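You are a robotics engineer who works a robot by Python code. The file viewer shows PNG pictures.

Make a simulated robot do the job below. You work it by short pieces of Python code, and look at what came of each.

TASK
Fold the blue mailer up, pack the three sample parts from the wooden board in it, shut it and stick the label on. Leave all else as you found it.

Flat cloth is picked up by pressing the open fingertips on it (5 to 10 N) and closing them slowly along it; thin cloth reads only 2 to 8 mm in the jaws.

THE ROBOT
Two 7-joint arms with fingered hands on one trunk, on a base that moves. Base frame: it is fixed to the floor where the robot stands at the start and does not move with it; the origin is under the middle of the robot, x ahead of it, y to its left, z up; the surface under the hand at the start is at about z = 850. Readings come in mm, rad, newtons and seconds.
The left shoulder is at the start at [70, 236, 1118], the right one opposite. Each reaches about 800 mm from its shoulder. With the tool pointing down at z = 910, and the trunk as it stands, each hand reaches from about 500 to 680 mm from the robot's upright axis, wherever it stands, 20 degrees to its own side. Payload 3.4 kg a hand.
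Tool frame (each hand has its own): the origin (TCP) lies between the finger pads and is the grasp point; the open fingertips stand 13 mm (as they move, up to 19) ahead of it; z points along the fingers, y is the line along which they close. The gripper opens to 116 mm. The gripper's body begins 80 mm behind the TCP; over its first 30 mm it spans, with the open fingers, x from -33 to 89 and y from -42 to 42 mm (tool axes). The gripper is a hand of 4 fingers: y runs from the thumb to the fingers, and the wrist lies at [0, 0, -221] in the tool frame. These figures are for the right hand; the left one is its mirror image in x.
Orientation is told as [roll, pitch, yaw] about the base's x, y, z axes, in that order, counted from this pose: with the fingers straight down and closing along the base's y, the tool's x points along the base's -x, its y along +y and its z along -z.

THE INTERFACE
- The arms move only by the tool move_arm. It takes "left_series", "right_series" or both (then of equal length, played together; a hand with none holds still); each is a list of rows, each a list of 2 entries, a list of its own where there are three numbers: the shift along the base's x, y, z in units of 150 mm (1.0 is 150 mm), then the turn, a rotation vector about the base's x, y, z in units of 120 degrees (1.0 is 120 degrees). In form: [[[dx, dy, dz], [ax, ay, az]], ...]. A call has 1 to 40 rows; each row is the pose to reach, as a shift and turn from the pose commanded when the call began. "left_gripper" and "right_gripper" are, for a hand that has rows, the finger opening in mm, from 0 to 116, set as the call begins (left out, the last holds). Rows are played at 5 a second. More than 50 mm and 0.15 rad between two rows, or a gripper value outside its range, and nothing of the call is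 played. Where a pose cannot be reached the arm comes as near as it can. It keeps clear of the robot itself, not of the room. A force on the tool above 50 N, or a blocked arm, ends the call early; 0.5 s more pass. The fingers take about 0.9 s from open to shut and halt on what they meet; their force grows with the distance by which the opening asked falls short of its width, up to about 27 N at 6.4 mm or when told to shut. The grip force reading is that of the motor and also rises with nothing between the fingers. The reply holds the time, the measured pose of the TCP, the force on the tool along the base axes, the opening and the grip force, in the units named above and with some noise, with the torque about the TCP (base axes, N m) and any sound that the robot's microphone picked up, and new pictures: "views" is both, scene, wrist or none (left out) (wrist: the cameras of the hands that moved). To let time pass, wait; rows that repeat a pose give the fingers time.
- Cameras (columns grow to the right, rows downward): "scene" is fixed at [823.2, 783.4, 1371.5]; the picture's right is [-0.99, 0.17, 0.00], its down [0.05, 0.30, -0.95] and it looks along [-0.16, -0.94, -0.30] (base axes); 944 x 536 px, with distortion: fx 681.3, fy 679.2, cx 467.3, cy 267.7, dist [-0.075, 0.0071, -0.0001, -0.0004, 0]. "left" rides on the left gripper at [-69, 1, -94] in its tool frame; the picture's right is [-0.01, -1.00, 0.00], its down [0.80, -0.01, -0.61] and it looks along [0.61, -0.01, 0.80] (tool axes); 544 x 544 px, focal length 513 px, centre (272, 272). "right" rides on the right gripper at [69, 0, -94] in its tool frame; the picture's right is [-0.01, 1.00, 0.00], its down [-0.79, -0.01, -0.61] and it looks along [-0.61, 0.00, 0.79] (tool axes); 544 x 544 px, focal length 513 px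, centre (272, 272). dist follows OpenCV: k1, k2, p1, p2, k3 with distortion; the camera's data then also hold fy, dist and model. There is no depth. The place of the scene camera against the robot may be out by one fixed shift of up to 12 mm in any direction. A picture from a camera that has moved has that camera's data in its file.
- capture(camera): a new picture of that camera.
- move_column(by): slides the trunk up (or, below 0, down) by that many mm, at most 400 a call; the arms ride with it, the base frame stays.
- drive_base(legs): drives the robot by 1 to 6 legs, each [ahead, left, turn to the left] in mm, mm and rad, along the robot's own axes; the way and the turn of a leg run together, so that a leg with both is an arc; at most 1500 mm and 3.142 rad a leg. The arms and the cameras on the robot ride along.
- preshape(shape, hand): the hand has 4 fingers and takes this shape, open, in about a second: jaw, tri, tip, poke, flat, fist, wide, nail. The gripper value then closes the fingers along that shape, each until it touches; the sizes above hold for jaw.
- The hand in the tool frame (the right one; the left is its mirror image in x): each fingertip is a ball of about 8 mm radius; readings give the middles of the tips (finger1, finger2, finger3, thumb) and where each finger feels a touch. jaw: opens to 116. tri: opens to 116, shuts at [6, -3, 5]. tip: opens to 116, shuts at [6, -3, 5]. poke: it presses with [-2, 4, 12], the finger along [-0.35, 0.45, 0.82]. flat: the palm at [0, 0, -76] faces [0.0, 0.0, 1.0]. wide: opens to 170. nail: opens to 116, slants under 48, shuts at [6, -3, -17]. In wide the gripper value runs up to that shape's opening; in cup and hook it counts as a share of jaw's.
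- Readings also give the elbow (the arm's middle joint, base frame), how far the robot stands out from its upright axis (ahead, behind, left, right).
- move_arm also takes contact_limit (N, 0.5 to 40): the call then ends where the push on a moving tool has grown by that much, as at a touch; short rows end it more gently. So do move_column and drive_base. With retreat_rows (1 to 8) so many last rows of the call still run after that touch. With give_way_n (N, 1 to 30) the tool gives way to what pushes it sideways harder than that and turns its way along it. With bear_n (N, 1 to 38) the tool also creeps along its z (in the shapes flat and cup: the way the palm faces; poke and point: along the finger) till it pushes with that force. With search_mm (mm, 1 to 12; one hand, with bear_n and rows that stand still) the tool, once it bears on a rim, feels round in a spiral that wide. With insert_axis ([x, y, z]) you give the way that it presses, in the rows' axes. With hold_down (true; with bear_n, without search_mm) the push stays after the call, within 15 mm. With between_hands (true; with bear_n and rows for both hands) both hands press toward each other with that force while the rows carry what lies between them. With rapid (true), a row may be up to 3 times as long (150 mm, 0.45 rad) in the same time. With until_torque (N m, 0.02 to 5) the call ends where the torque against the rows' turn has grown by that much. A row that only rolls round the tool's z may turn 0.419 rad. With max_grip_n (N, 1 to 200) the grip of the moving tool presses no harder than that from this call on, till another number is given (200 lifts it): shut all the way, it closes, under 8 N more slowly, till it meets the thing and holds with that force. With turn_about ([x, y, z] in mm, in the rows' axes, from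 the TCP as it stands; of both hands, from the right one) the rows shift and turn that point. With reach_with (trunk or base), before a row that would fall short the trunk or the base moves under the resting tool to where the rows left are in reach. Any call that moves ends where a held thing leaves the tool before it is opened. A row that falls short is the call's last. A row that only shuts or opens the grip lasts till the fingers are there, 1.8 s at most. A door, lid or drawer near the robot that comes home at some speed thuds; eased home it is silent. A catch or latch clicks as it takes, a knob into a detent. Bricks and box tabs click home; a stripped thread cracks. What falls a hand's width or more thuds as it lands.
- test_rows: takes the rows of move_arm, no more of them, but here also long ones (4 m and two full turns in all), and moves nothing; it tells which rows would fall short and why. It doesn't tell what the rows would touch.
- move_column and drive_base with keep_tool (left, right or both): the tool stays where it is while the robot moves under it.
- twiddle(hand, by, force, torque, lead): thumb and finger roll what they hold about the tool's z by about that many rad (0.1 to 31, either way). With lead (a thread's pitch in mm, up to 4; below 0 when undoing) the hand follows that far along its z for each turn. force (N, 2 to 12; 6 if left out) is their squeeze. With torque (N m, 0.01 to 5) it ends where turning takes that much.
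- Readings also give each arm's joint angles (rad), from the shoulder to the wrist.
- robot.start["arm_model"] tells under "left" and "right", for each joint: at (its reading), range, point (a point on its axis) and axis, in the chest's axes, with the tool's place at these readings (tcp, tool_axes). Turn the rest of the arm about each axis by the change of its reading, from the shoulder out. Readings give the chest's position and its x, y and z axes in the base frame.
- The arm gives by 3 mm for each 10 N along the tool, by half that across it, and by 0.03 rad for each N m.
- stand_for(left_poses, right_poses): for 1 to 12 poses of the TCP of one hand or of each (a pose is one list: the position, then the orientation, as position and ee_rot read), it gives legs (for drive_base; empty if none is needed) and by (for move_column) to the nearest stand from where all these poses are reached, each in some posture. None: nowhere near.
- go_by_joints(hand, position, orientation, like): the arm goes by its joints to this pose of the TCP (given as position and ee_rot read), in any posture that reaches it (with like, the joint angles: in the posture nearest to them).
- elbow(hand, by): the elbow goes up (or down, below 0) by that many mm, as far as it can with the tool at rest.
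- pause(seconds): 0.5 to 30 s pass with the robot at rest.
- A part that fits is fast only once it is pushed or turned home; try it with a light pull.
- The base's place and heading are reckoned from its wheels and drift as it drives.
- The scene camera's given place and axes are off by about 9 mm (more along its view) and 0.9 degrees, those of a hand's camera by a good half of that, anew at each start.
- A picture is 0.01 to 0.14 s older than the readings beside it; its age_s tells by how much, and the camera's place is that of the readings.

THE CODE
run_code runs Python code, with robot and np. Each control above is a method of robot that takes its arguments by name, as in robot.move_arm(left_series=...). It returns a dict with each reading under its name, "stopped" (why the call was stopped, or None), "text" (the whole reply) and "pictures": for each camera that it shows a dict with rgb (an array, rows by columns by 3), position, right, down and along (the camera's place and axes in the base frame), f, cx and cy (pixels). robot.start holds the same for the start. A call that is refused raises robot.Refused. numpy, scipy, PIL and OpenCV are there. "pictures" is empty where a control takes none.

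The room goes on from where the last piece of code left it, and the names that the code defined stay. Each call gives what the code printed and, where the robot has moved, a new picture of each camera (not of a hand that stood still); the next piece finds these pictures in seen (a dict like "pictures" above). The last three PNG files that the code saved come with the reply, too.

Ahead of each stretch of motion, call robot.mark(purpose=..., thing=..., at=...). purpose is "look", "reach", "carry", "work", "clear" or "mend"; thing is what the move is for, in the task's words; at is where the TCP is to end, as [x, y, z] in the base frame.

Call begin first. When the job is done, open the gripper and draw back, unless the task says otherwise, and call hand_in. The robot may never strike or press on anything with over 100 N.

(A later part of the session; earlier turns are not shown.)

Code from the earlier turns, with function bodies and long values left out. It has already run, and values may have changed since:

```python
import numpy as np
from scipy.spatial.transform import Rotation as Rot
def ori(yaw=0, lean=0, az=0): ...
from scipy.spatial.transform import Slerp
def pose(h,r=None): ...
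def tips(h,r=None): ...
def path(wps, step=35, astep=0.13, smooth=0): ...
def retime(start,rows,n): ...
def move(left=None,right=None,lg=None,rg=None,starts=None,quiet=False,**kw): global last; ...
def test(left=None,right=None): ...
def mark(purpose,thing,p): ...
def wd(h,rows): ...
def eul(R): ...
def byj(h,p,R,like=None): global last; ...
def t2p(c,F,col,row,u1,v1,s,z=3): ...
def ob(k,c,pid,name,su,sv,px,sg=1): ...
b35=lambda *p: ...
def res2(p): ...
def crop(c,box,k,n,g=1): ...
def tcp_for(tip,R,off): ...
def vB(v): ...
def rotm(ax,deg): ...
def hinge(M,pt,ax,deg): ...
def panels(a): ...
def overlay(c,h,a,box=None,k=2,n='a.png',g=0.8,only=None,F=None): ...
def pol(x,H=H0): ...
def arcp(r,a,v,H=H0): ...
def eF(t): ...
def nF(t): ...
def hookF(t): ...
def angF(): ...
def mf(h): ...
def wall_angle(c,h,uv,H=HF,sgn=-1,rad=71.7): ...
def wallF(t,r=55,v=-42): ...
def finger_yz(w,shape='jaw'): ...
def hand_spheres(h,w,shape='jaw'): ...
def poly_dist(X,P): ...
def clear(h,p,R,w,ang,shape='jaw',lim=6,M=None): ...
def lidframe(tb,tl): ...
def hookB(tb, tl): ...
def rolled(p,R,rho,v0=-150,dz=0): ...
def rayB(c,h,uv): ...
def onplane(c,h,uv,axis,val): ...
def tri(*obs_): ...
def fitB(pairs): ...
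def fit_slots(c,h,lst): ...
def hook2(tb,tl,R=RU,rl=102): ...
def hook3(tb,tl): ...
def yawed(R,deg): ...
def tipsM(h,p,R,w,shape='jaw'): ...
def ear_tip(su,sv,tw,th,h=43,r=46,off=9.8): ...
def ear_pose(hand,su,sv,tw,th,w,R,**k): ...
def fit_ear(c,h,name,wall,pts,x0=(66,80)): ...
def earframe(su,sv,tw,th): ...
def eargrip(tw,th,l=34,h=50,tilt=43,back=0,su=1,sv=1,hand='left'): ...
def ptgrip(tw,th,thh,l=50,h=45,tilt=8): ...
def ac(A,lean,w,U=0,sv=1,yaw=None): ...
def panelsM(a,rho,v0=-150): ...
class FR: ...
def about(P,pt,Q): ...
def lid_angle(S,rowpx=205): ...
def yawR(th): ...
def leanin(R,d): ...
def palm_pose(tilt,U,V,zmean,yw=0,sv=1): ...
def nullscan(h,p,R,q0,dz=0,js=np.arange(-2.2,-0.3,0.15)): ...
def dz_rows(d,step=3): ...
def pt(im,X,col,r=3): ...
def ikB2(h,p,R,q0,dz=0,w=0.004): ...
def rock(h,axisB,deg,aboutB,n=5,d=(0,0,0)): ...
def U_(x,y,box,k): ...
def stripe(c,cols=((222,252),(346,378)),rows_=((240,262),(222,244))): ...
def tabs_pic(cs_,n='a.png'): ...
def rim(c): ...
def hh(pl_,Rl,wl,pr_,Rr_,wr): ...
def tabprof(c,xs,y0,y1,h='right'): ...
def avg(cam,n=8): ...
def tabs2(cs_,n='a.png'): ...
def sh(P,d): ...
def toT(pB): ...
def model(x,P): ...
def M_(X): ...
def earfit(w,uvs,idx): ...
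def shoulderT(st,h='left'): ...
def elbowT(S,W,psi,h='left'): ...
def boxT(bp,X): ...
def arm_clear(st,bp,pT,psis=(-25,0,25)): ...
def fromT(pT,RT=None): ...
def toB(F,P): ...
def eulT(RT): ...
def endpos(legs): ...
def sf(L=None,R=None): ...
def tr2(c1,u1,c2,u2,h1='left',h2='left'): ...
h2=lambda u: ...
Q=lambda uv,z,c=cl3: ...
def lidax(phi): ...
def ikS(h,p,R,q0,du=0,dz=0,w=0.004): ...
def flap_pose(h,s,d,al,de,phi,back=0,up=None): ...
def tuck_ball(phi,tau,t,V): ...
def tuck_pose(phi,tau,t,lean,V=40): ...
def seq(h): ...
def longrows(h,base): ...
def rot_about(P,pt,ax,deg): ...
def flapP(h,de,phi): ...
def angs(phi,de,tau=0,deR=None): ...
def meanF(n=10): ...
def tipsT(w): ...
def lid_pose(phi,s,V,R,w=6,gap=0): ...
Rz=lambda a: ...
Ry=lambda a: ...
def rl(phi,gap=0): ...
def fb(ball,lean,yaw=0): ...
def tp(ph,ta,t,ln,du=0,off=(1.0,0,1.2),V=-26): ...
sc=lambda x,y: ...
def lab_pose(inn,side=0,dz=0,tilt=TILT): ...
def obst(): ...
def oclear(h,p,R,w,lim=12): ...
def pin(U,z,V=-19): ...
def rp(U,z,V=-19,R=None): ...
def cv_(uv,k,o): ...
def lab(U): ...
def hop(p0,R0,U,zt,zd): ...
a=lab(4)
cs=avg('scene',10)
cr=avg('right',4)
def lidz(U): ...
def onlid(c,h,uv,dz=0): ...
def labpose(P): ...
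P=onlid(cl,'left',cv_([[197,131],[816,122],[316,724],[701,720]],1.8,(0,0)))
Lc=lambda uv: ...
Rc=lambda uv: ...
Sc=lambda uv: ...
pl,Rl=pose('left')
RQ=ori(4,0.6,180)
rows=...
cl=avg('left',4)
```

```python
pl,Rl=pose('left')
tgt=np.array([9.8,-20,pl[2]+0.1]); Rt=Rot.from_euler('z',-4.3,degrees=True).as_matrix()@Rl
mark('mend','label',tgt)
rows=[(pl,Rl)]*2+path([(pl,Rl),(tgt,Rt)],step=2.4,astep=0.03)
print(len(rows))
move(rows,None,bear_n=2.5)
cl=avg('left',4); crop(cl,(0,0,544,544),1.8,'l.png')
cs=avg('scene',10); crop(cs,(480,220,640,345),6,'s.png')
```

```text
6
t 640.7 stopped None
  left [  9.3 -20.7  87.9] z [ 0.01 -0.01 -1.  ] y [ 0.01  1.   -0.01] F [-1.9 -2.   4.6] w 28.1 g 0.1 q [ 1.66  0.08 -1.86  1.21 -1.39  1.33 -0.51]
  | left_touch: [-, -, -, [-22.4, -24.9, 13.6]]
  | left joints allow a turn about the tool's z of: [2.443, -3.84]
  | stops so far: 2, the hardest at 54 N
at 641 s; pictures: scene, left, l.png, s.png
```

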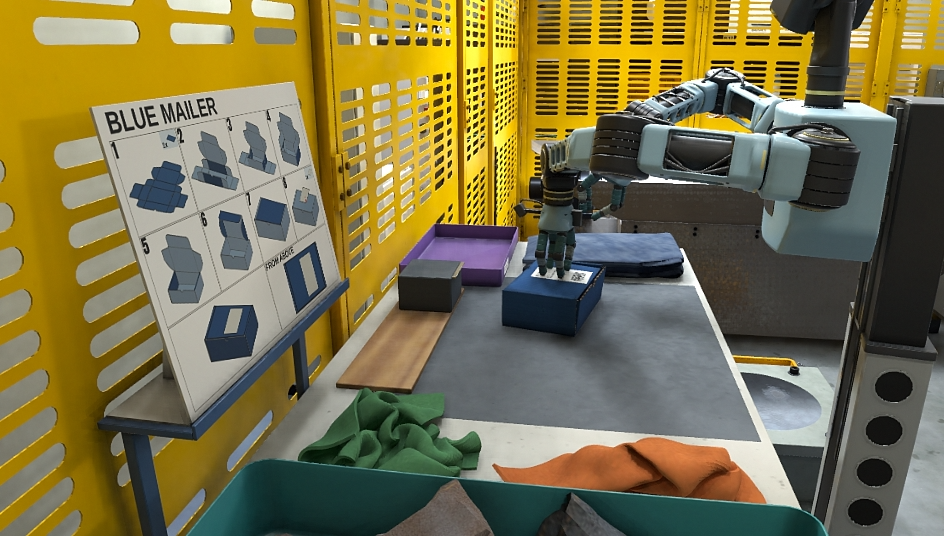

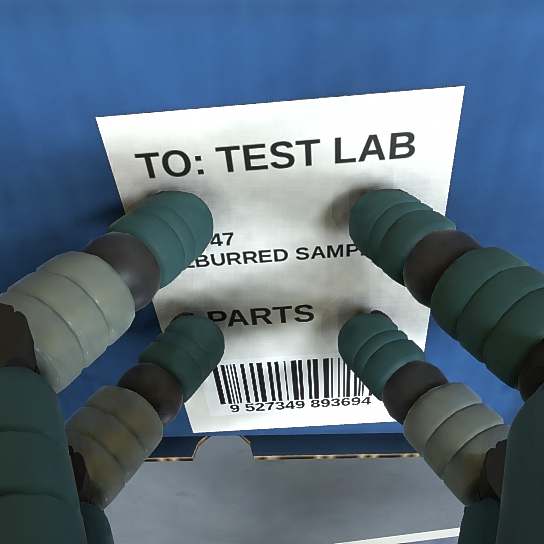

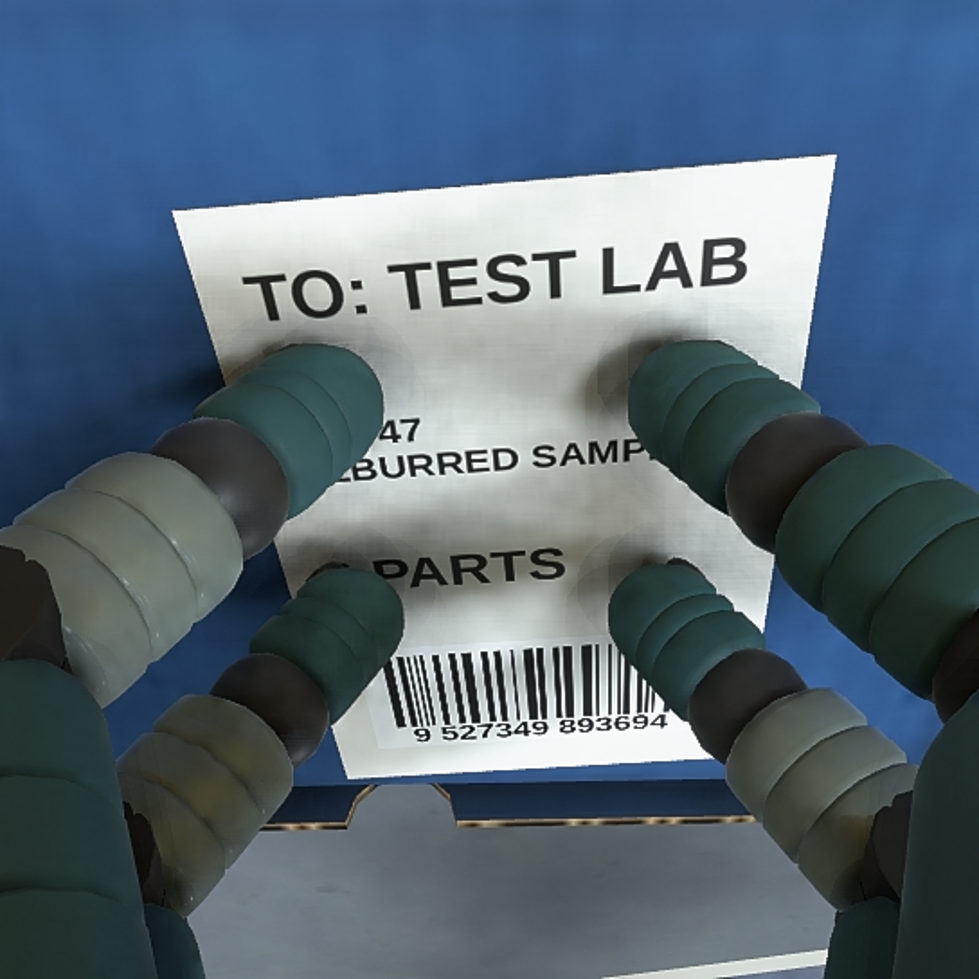

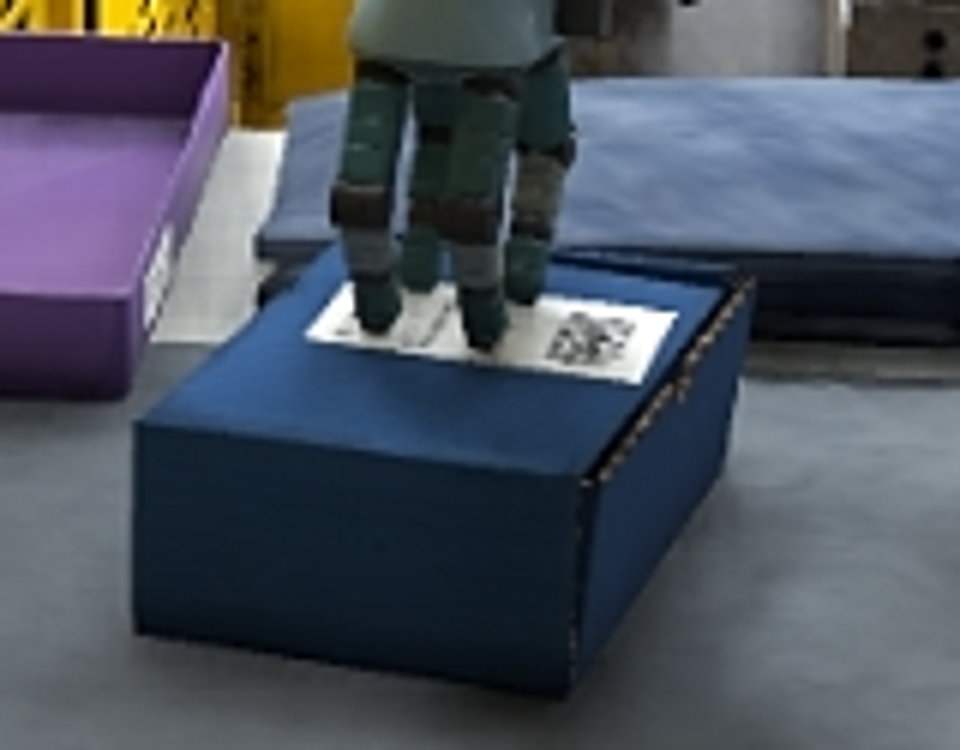

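```python
pl,Rl=pose('left')
mark('work','label',pl)
rows=[(pl+[-0.7,-0.9,-1.5],Rl)]+[(pl+[-0.7,-0.9,-3],Rl)]*4
move(rows,None,bear_n=16)
print(tips('left').round(1))
cl=avg('left',4); crop(cl,(0,0,544,544),1.8,'l.png')
cs=avg('scene',10); crop(cs,(480,220,640,345),6,'s.png')
```

```text
t 642.3 stopped None
  left [  9.6 -20.5  87.7] z [ 0.02  0.   -1.  ] y [-0.  1. -0.] F [-1.1  1.2 16.6] w 29.9 g 0.0 q [ 1.66  0.08 -1.86  1.21 -1.4   1.32 -0.5 ]
  | left_mean force: [0.63, 0.76, 16.06]
  | left_touch: [[-21.6, 25.3, 13.3], -, -, [-21.0, -24.3, 14.5]]
  | right_mean force: [0.16, -0.12, 0.07]
  | left joints allow a turn about the tool's z of: [2.443, -3.491]
  | stops so far: 2, the hardest at 54 N
[[ 28.7   2.   83.3]
 [-10.4   3.3  83. ]
 [-10.1 -44.1  82.1]
 [ 27.9 -41.8  83.4]]
at 642 s; pictures: scene, l.png, s.png
```

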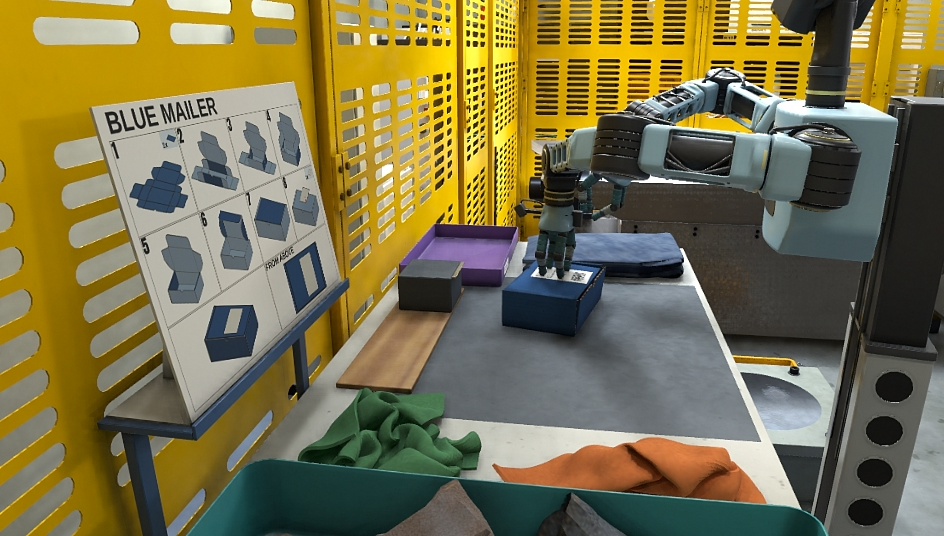

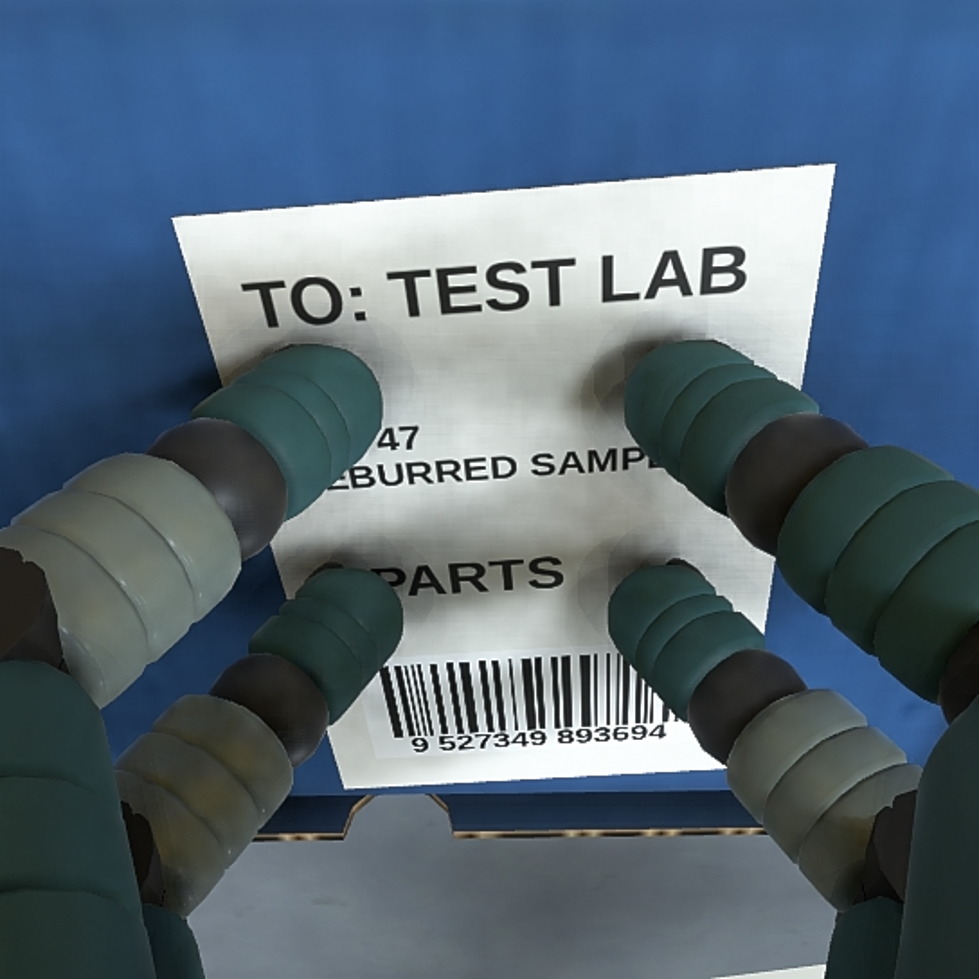

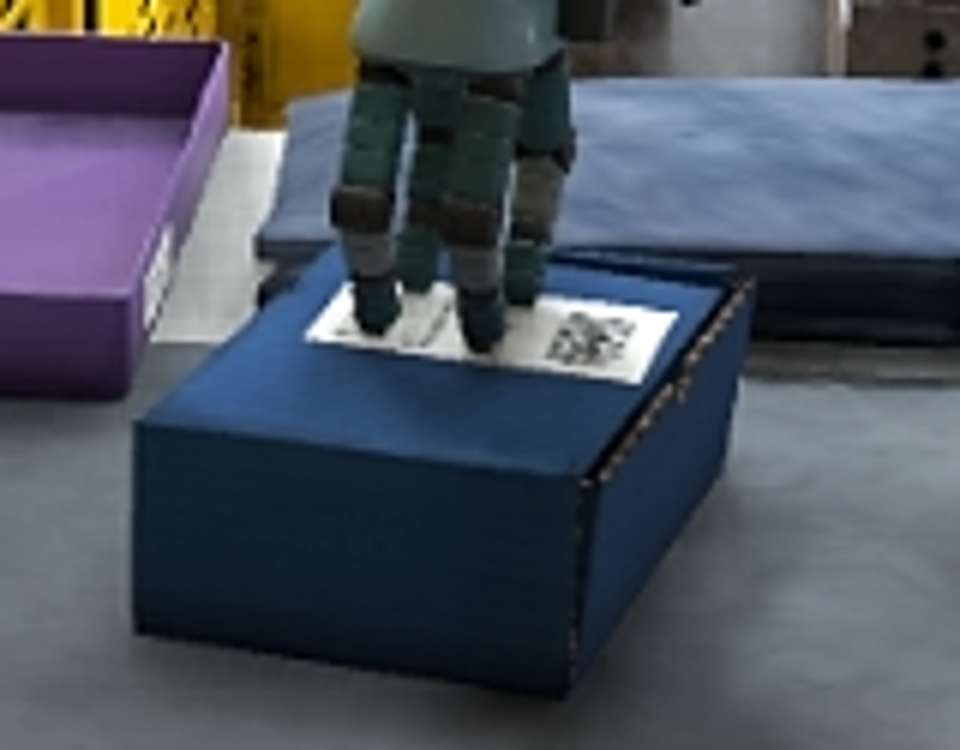

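```python
def pat(U,lean,dz=0):
    pl,Rl=pose('left'); a=lab(U)+[0,0.3]; zc=87.3+0.035*U+dz; Rq=ori(3,lean,180)
    mid=Slerp([0,1],Rot.from_matrix(np.array([Rl,Rq])))(0.5).as_matrix()
    t=np.array([a[0],a[1],zc])
    mark('work','label',t)
    rows=[(pl+[0,0,7],Rl),((pl+t)/2+[0,0,10.5],mid),(t+[0,0,9],Rq),(t+[0,0,4],Rq),(t,Rq),(t,Rq),(t,Rq)]
    move(rows,None); print(tips('left').round(1))
pat(-7,2.5)
cl=avg('left',3); crop(cl,(0,0,544,544),1.5,'l.png')
```

```text
t 643.8 stopped None
  left [ -8.1 -25.3  87.6] z [ 0.03 -0.   -1.  ] y [-0.05  1.   -0.  ] F [ 0.8 -0.3 16.3] w 31.7 g 0.0 q [ 1.68  0.1  -1.87  1.32 -1.42  1.3  -0.37]
  | left_mean force: [2.02, -0.93, 15.76]
  | left_touch: [[-18.9, 24.7, 12.6], [18.8, 25.0, 13.5], [18.4, -23.9, 14.9], [-17.9, -25.0, 13.9]]
  | right_mean force: [-0.39, -0.53, -0.27]
  | left joints allow a turn about the tool's z of: [2.618, -3.665]
  | stops so far: 2, the hardest at 54 N
[[ 10.   -1.9  83.4]
 [-29.2  -2.5  82.5]
 [-25.1 -49.2  83.4]
 [ 12.1 -47.   84.2]]
at 644 s; pictures: scene, left, l.png
```

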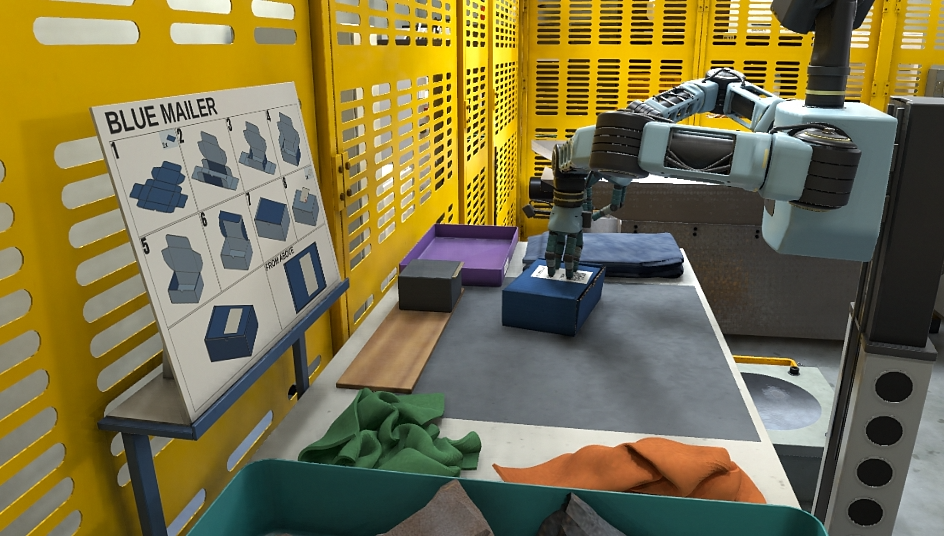

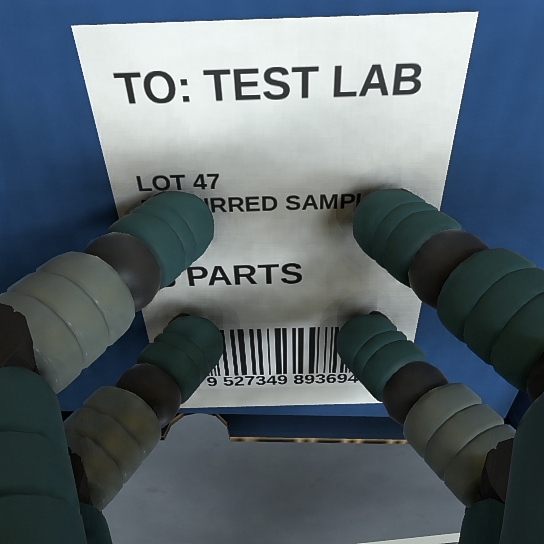

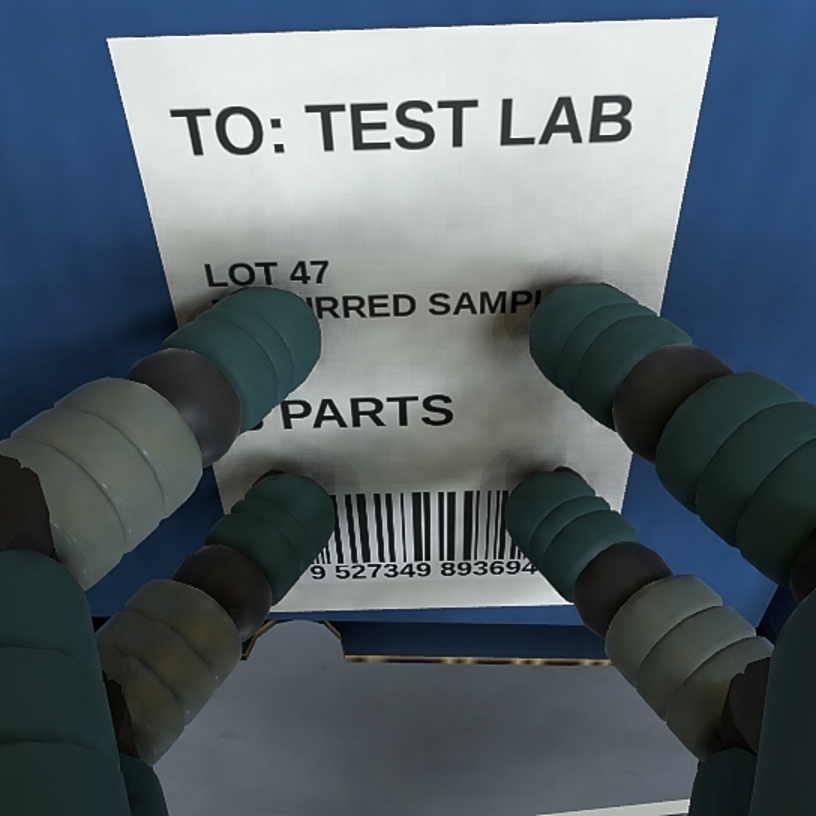

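```python
def lean_now():
    z=pose('left')[1][:,2]; return float(np.degrees(np.arctan2(z[0],-z[2])))
print(lean_now())
pat(-21,lean_now(),dz=0.5)
print(lean_now())
pat(-34,lean_now(),dz=0.5)
cl=avg('left',3); crop(cl,(0,0,544,544),1.5,'l.png')
cs=avg('scene',10); crop(cs,(480,220,640,345),6,'s.png')
```

```text
1.9568459446418998
t 645.3 stopped None
  left [-21.5 -25.1  87.1] z [ 0.03 -0.   -1.  ] y [-0.06  1.   -0.  ] F [ 1.3  1.  15.8] w 31.5 g 0.1 q [ 1.69  0.12 -1.87  1.38 -1.43  1.3  -0.31]
  | left_mean force: [1.22, -0.28, 14.21]
  | left_touch: [[-18.5, 25.5, 12.8], [18.9, 25.0, 12.9], [18.9, -24.0, 13.9], [-16.6, -24.2, 13.2]]
  | right_mean force: [-0.05, 0.05, 0.15]
  | left joints allow a turn about the tool's z of: [2.618, -3.316]
  | stops so far: 2, the hardest at 54 N
[[ -3.6  -1.6  82.8]
 [-42.7  -2.5  82. ]
 [-38.9 -48.   82.9]
 [ -1.1 -46.7  83.8]]
1.9610841923786084
t 647.0 stopped None
  left [-33.1 -26.6  86.6] z [ 0.03  0.   -1.  ] y [-0.05  1.    0.  ] F [ 2.1  0.6 16.4] w 31.5 g 0.1 q [ 1.7   0.13 -1.87  1.44 -1.44  1.3  -0.27]
  | left_mean force: [2.72, -1.27, 16.71]
  | left_touch: [[-20.1, 25.5, 13.8], [16.6, 24.8, 14.9], [16.7, -24.4, 14.1], -]
  | right_mean force: [-0.2, 0.01, -0.2]
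  | left joints allow a turn about the tool's z of: [2.618, -3.316]
  | stops so far: 2, the hardest at 54 N
[[-15.1  -3.2  82.4]
 [-53.7  -4.8  80.6]
 [-50.9 -50.7  81.1]
 [-12.8 -48.3  83.1]]
at 647 s; pictures: scene, left, l.png, s.png
```

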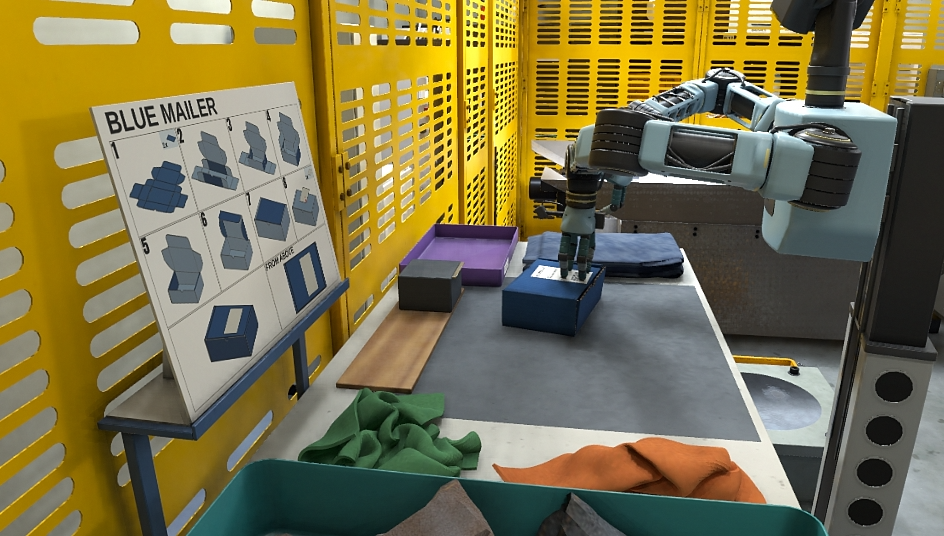

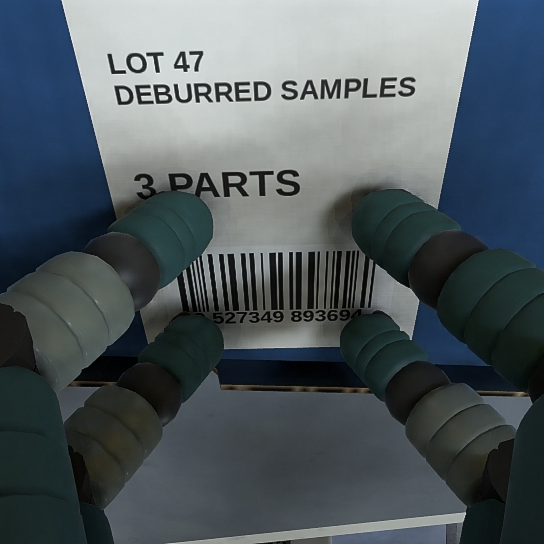

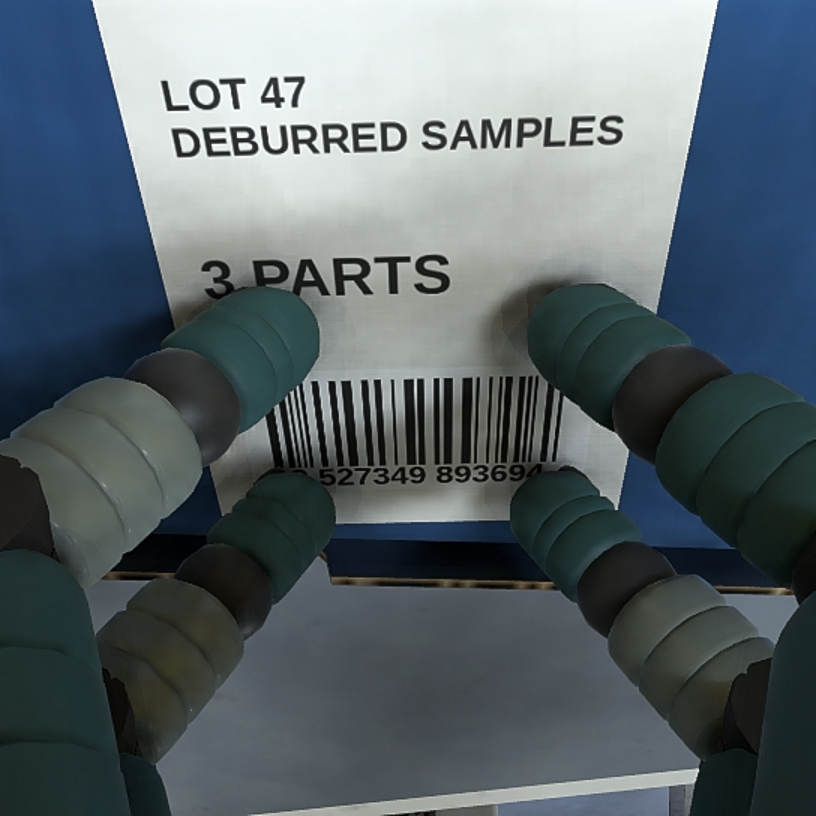

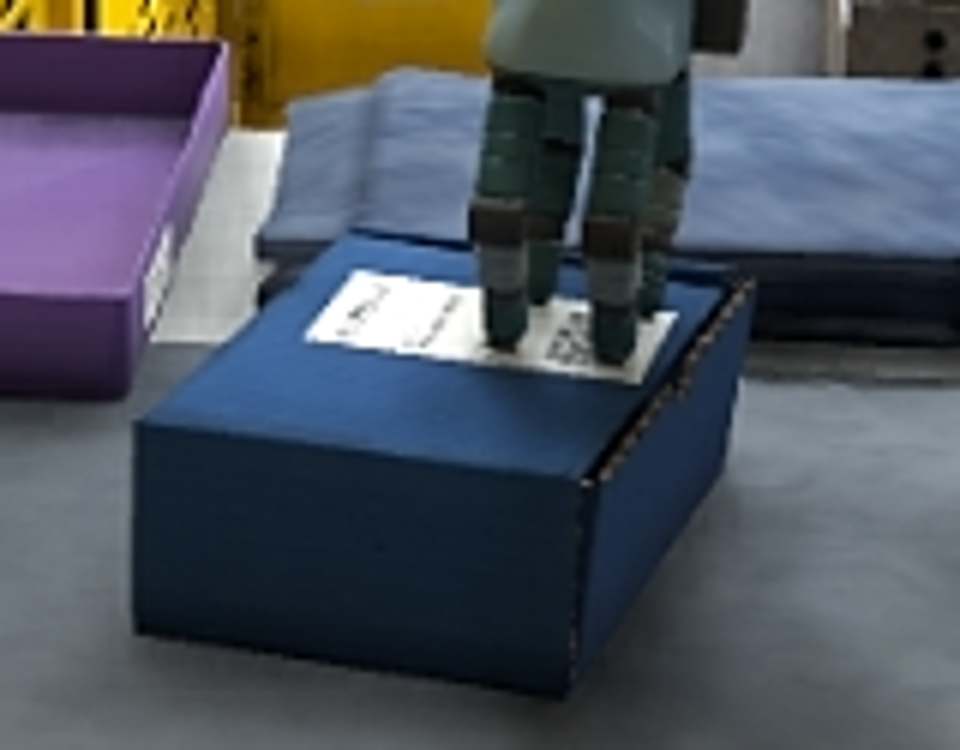

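```python
pl,Rl=pose('left'); pr,Rr=pose('right')
Lr=[(pl+[0,0,10],Rl)]+path([(pl+[0,0,10],Rl),(pl+[0,5,55],Rl),(np.array([-5,115,232]),ori(-5,8,160))],step=32,astep=0.1,smooth=1)
Rr_=path([(pr,Rr),(np.array([-20,-225,215]),ori(75,20,190))],step=32,astep=0.1)
print(wd('right',Rr_),wd('left',Lr))
Rr2=retime((pr,Rr),Rr_,len(Lr))
print([hh(a[0],a[1],116,b[0],b[1],116) for a,b in zip(Lr,Rr2)])
test(Lr,Rr_)
```

```text
[322. 330. 339.] [475. 471. 464. 453. 444. 437. 431. 428.]
[(70.3, 'f3p', 'f2t'), (76.9, 'f3l', 'f2t'), (91.7, 'f3l', 'f2t'), (115.4, 'f3t', 'f2t'), (143.2, 'f3t', 'f2t'), (171.7, 'f3t', 'f2t'), (200.6, 'f3t', 'f2l'), (229.7, 'f3t', 'f2l')]
TEST every row is in reach
left fingertips at the last pose, as now bent (base frame): [[517.0, -371.0, 1072.0], [488.0, -347.0, 1066.0], [459.0, -383.0, 1068.0], [488.0, -406.0, 1074.0]]
right fingertips at the last pose, as now bent (base frame): [[262.0, -652.0, 1054.0], [290.0, -626.0, 1060.0], [308.0, -649.0, 1068.0], [281.0, -674.0, 1063.0]]
at 647 s; pictures: scene
```

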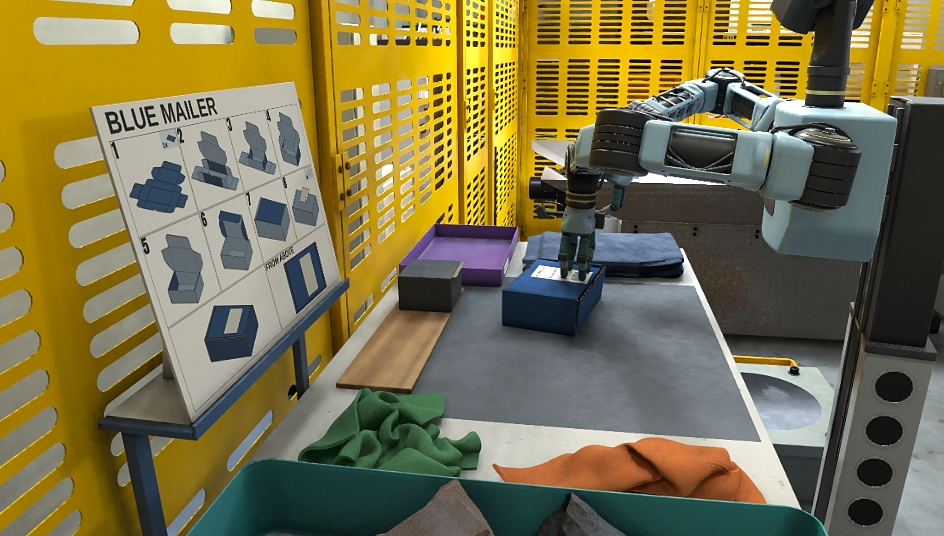

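```python
pl,Rl=pose('left')
mark('clear','label',pl+[0,3,35])
move([(pl+[0,0,12],Rl),(pl+[0,3,40],Rl)],None)
cl=avg('left',5); crop(cl,(0,0,544,544),1.8,'l.png',g=0.8)
cs=avg('scene',10); crop(cs,(480,220,640,345),6,'s.png',g=0.8)
cr=avg('right',4); crop(cr,(0,0,544,544),1.8,'r.png')
```

```text
t 647.9 stopped None
  left [-33.7 -24.  119.3] z [ 0.03 -0.   -1.  ] y [-0.05  1.   -0.  ] F [-0.7 -0.1  0.2] w 30.5 g 0.0 q [ 1.75  0.16 -1.83  1.47 -1.4   1.35 -0.28]
  | left joints allow a turn about the tool's z of: [2.618, -3.316]
  | stops so far: 2, the hardest at 54 N
at 648 s; pictures: scene, left, l.png, s.png, r.png
```

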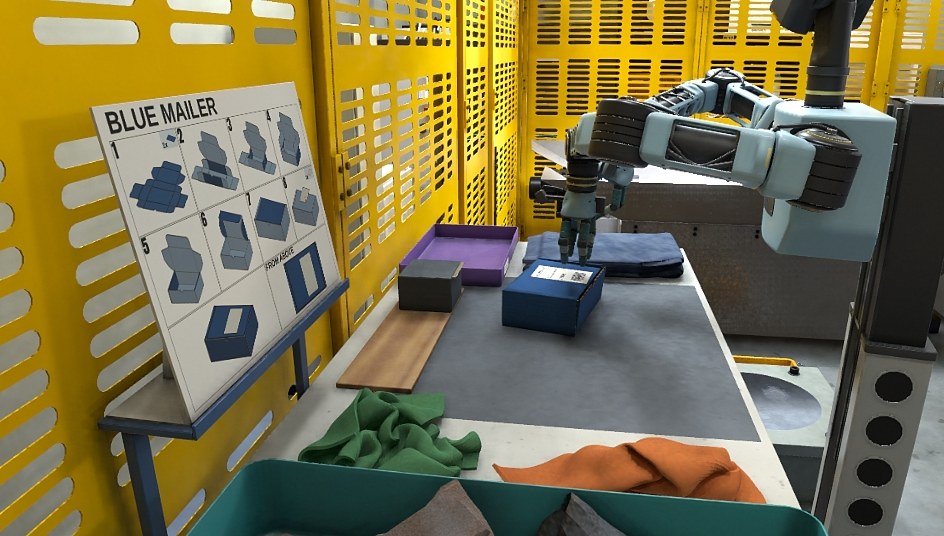

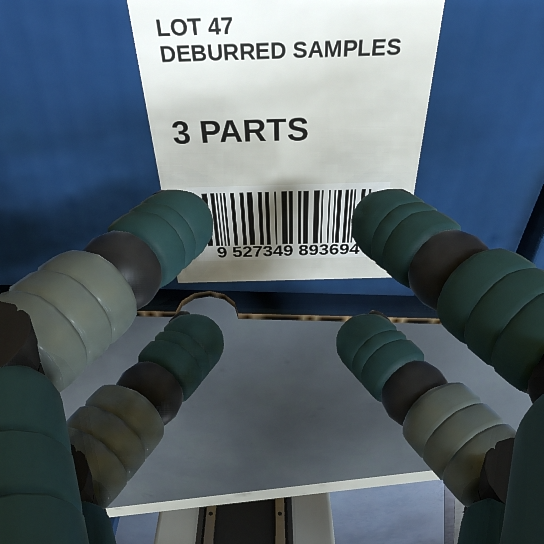

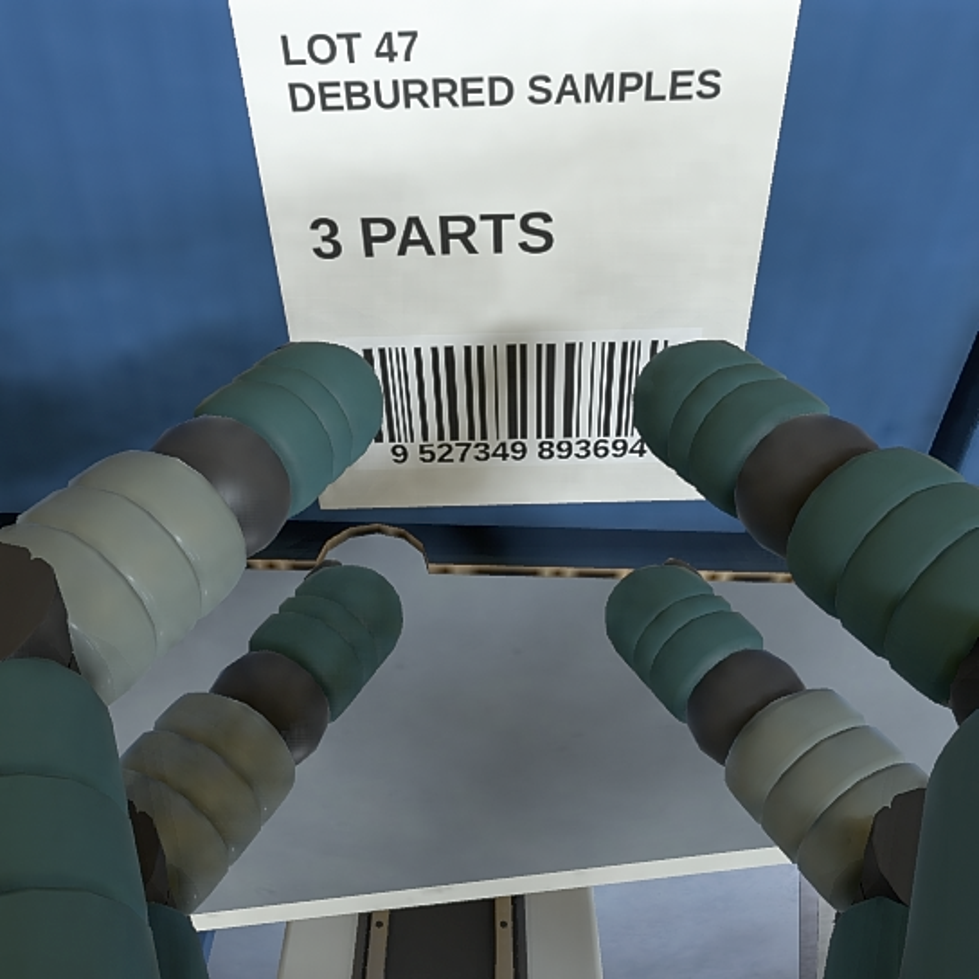

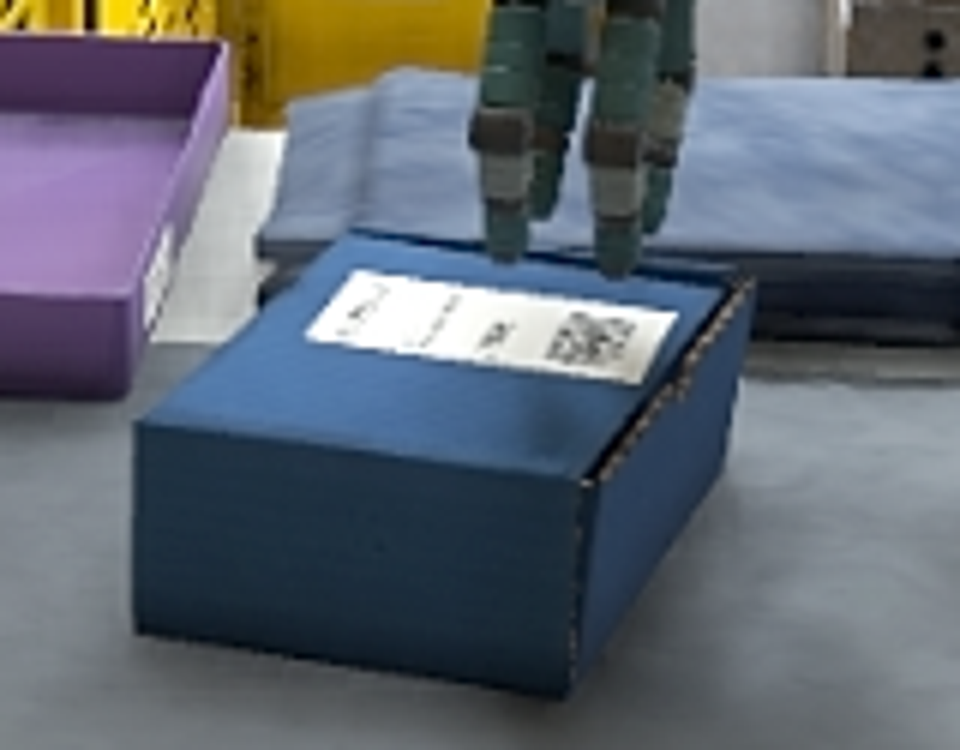

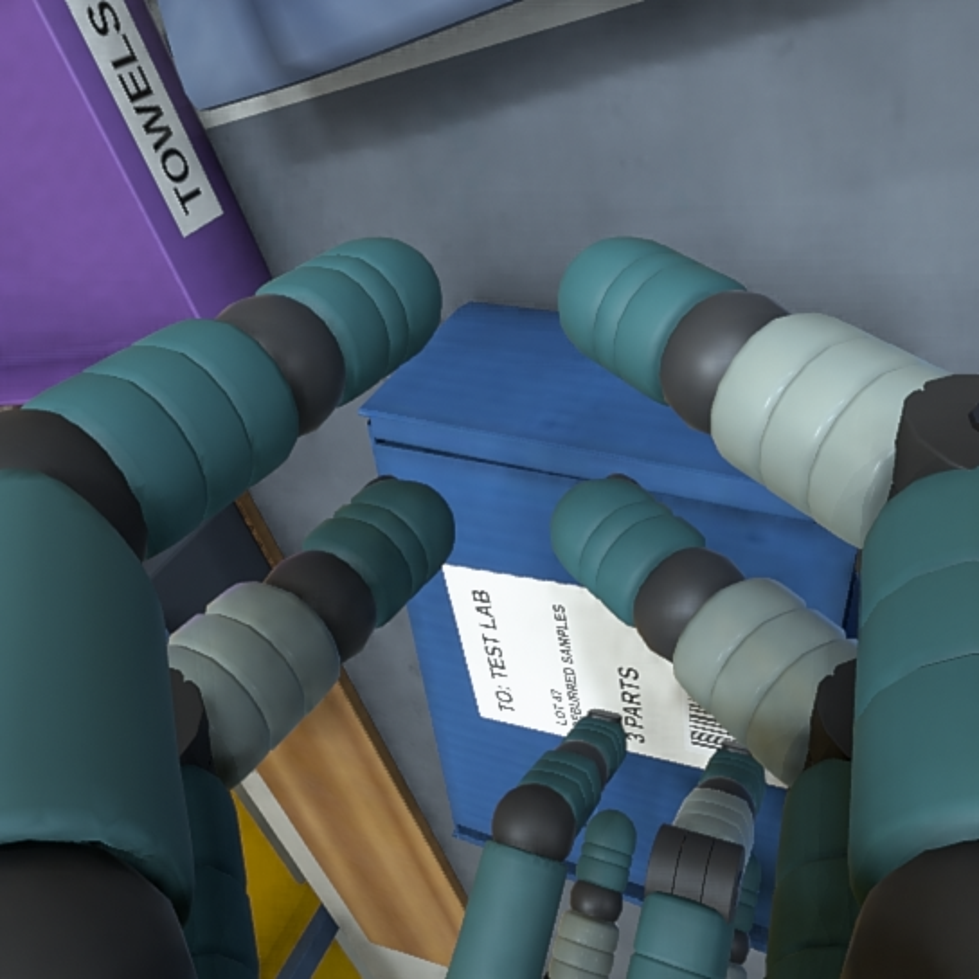

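```python
print('front wall top',onplane(cl,'left',cv_([[480,570],[560,573],[740,577]],1.8,(0,0)),2,75).round(1))
print('lid front',onlid(cl,'left',cv_([[300,521],[480,526],[700,532]],1.8,(0,0)),-0.5).round(1))
print('label near-left',onlid(cl,'left',cv_([[321,509]],1.8,(0,0))).round(1))
pl,Rl=pose('left'); pr,Rr=pose('right')
Lr=path([(pl,Rl),(pl+[0,10,35],Rl),(np.array([-5,115,230]),ori(-5,8,160))],step=32,astep=0.1,smooth=1)
Rr_=path([(pr,Rr),(np.array([-20,-225,215]),ori(75,20,190))],step=32,astep=0.1)
mark('clear','blue mailer',[-5,115,230])
move(Lr,Rr_,lg=116,rg=116)
cl=avg('left',4); crop(cl,(0,0,544,544),1.6,'l.png',g=0.8)
cr=avg('right',4); crop(cr,(0,0,544,544),1.6,'r.png')
cs=avg('scene',10); crop(cs,(320,200,720,420),3,'s.png',g=0.8)
```

```text
front wall top [[-76.  -22.   75. ]
 [-76.2 -37.9  75. ]
 [-75.8 -74.1  75. ]]
lid front [[-67.5  13.4  72. ]
 [-67.3 -21.6  72. ]
 [-67.1 -65.   72. ]]
label near-left [[-63.9   9.1  72.6]]
t 650.4 stopped None
  left [ -4.2 115.3 229.5] z [ 0.13 -0.04 -0.99] y [ 0.09  1.   -0.03] F [ 0.6  0.  -0.1] w 115.9 g 0.1 q [ 1.94  0.63 -1.74  1.7  -1.36  1.47 -0.63]
  right [ -22.3 -223.7  214.4] z [ 0.34  0.06 -0.94] y [-0.91  0.27 -0.31] F [ 0.4 -0.3 -0.2] w 116.0 g 0.1 q [ 2.1   1.11 -1.94  2.12  1.57 -1.31 -1.85]
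  | left joints allow a turn about the tool's z of: [2.269, -3.665]
  | right joints allow a turn about the tool's z of: [4.712, -1.047]
  | stops so far: 2, the hardest at 54 N
at 650 s; pictures: scene, right, left, l.png, r.png, s.png
```

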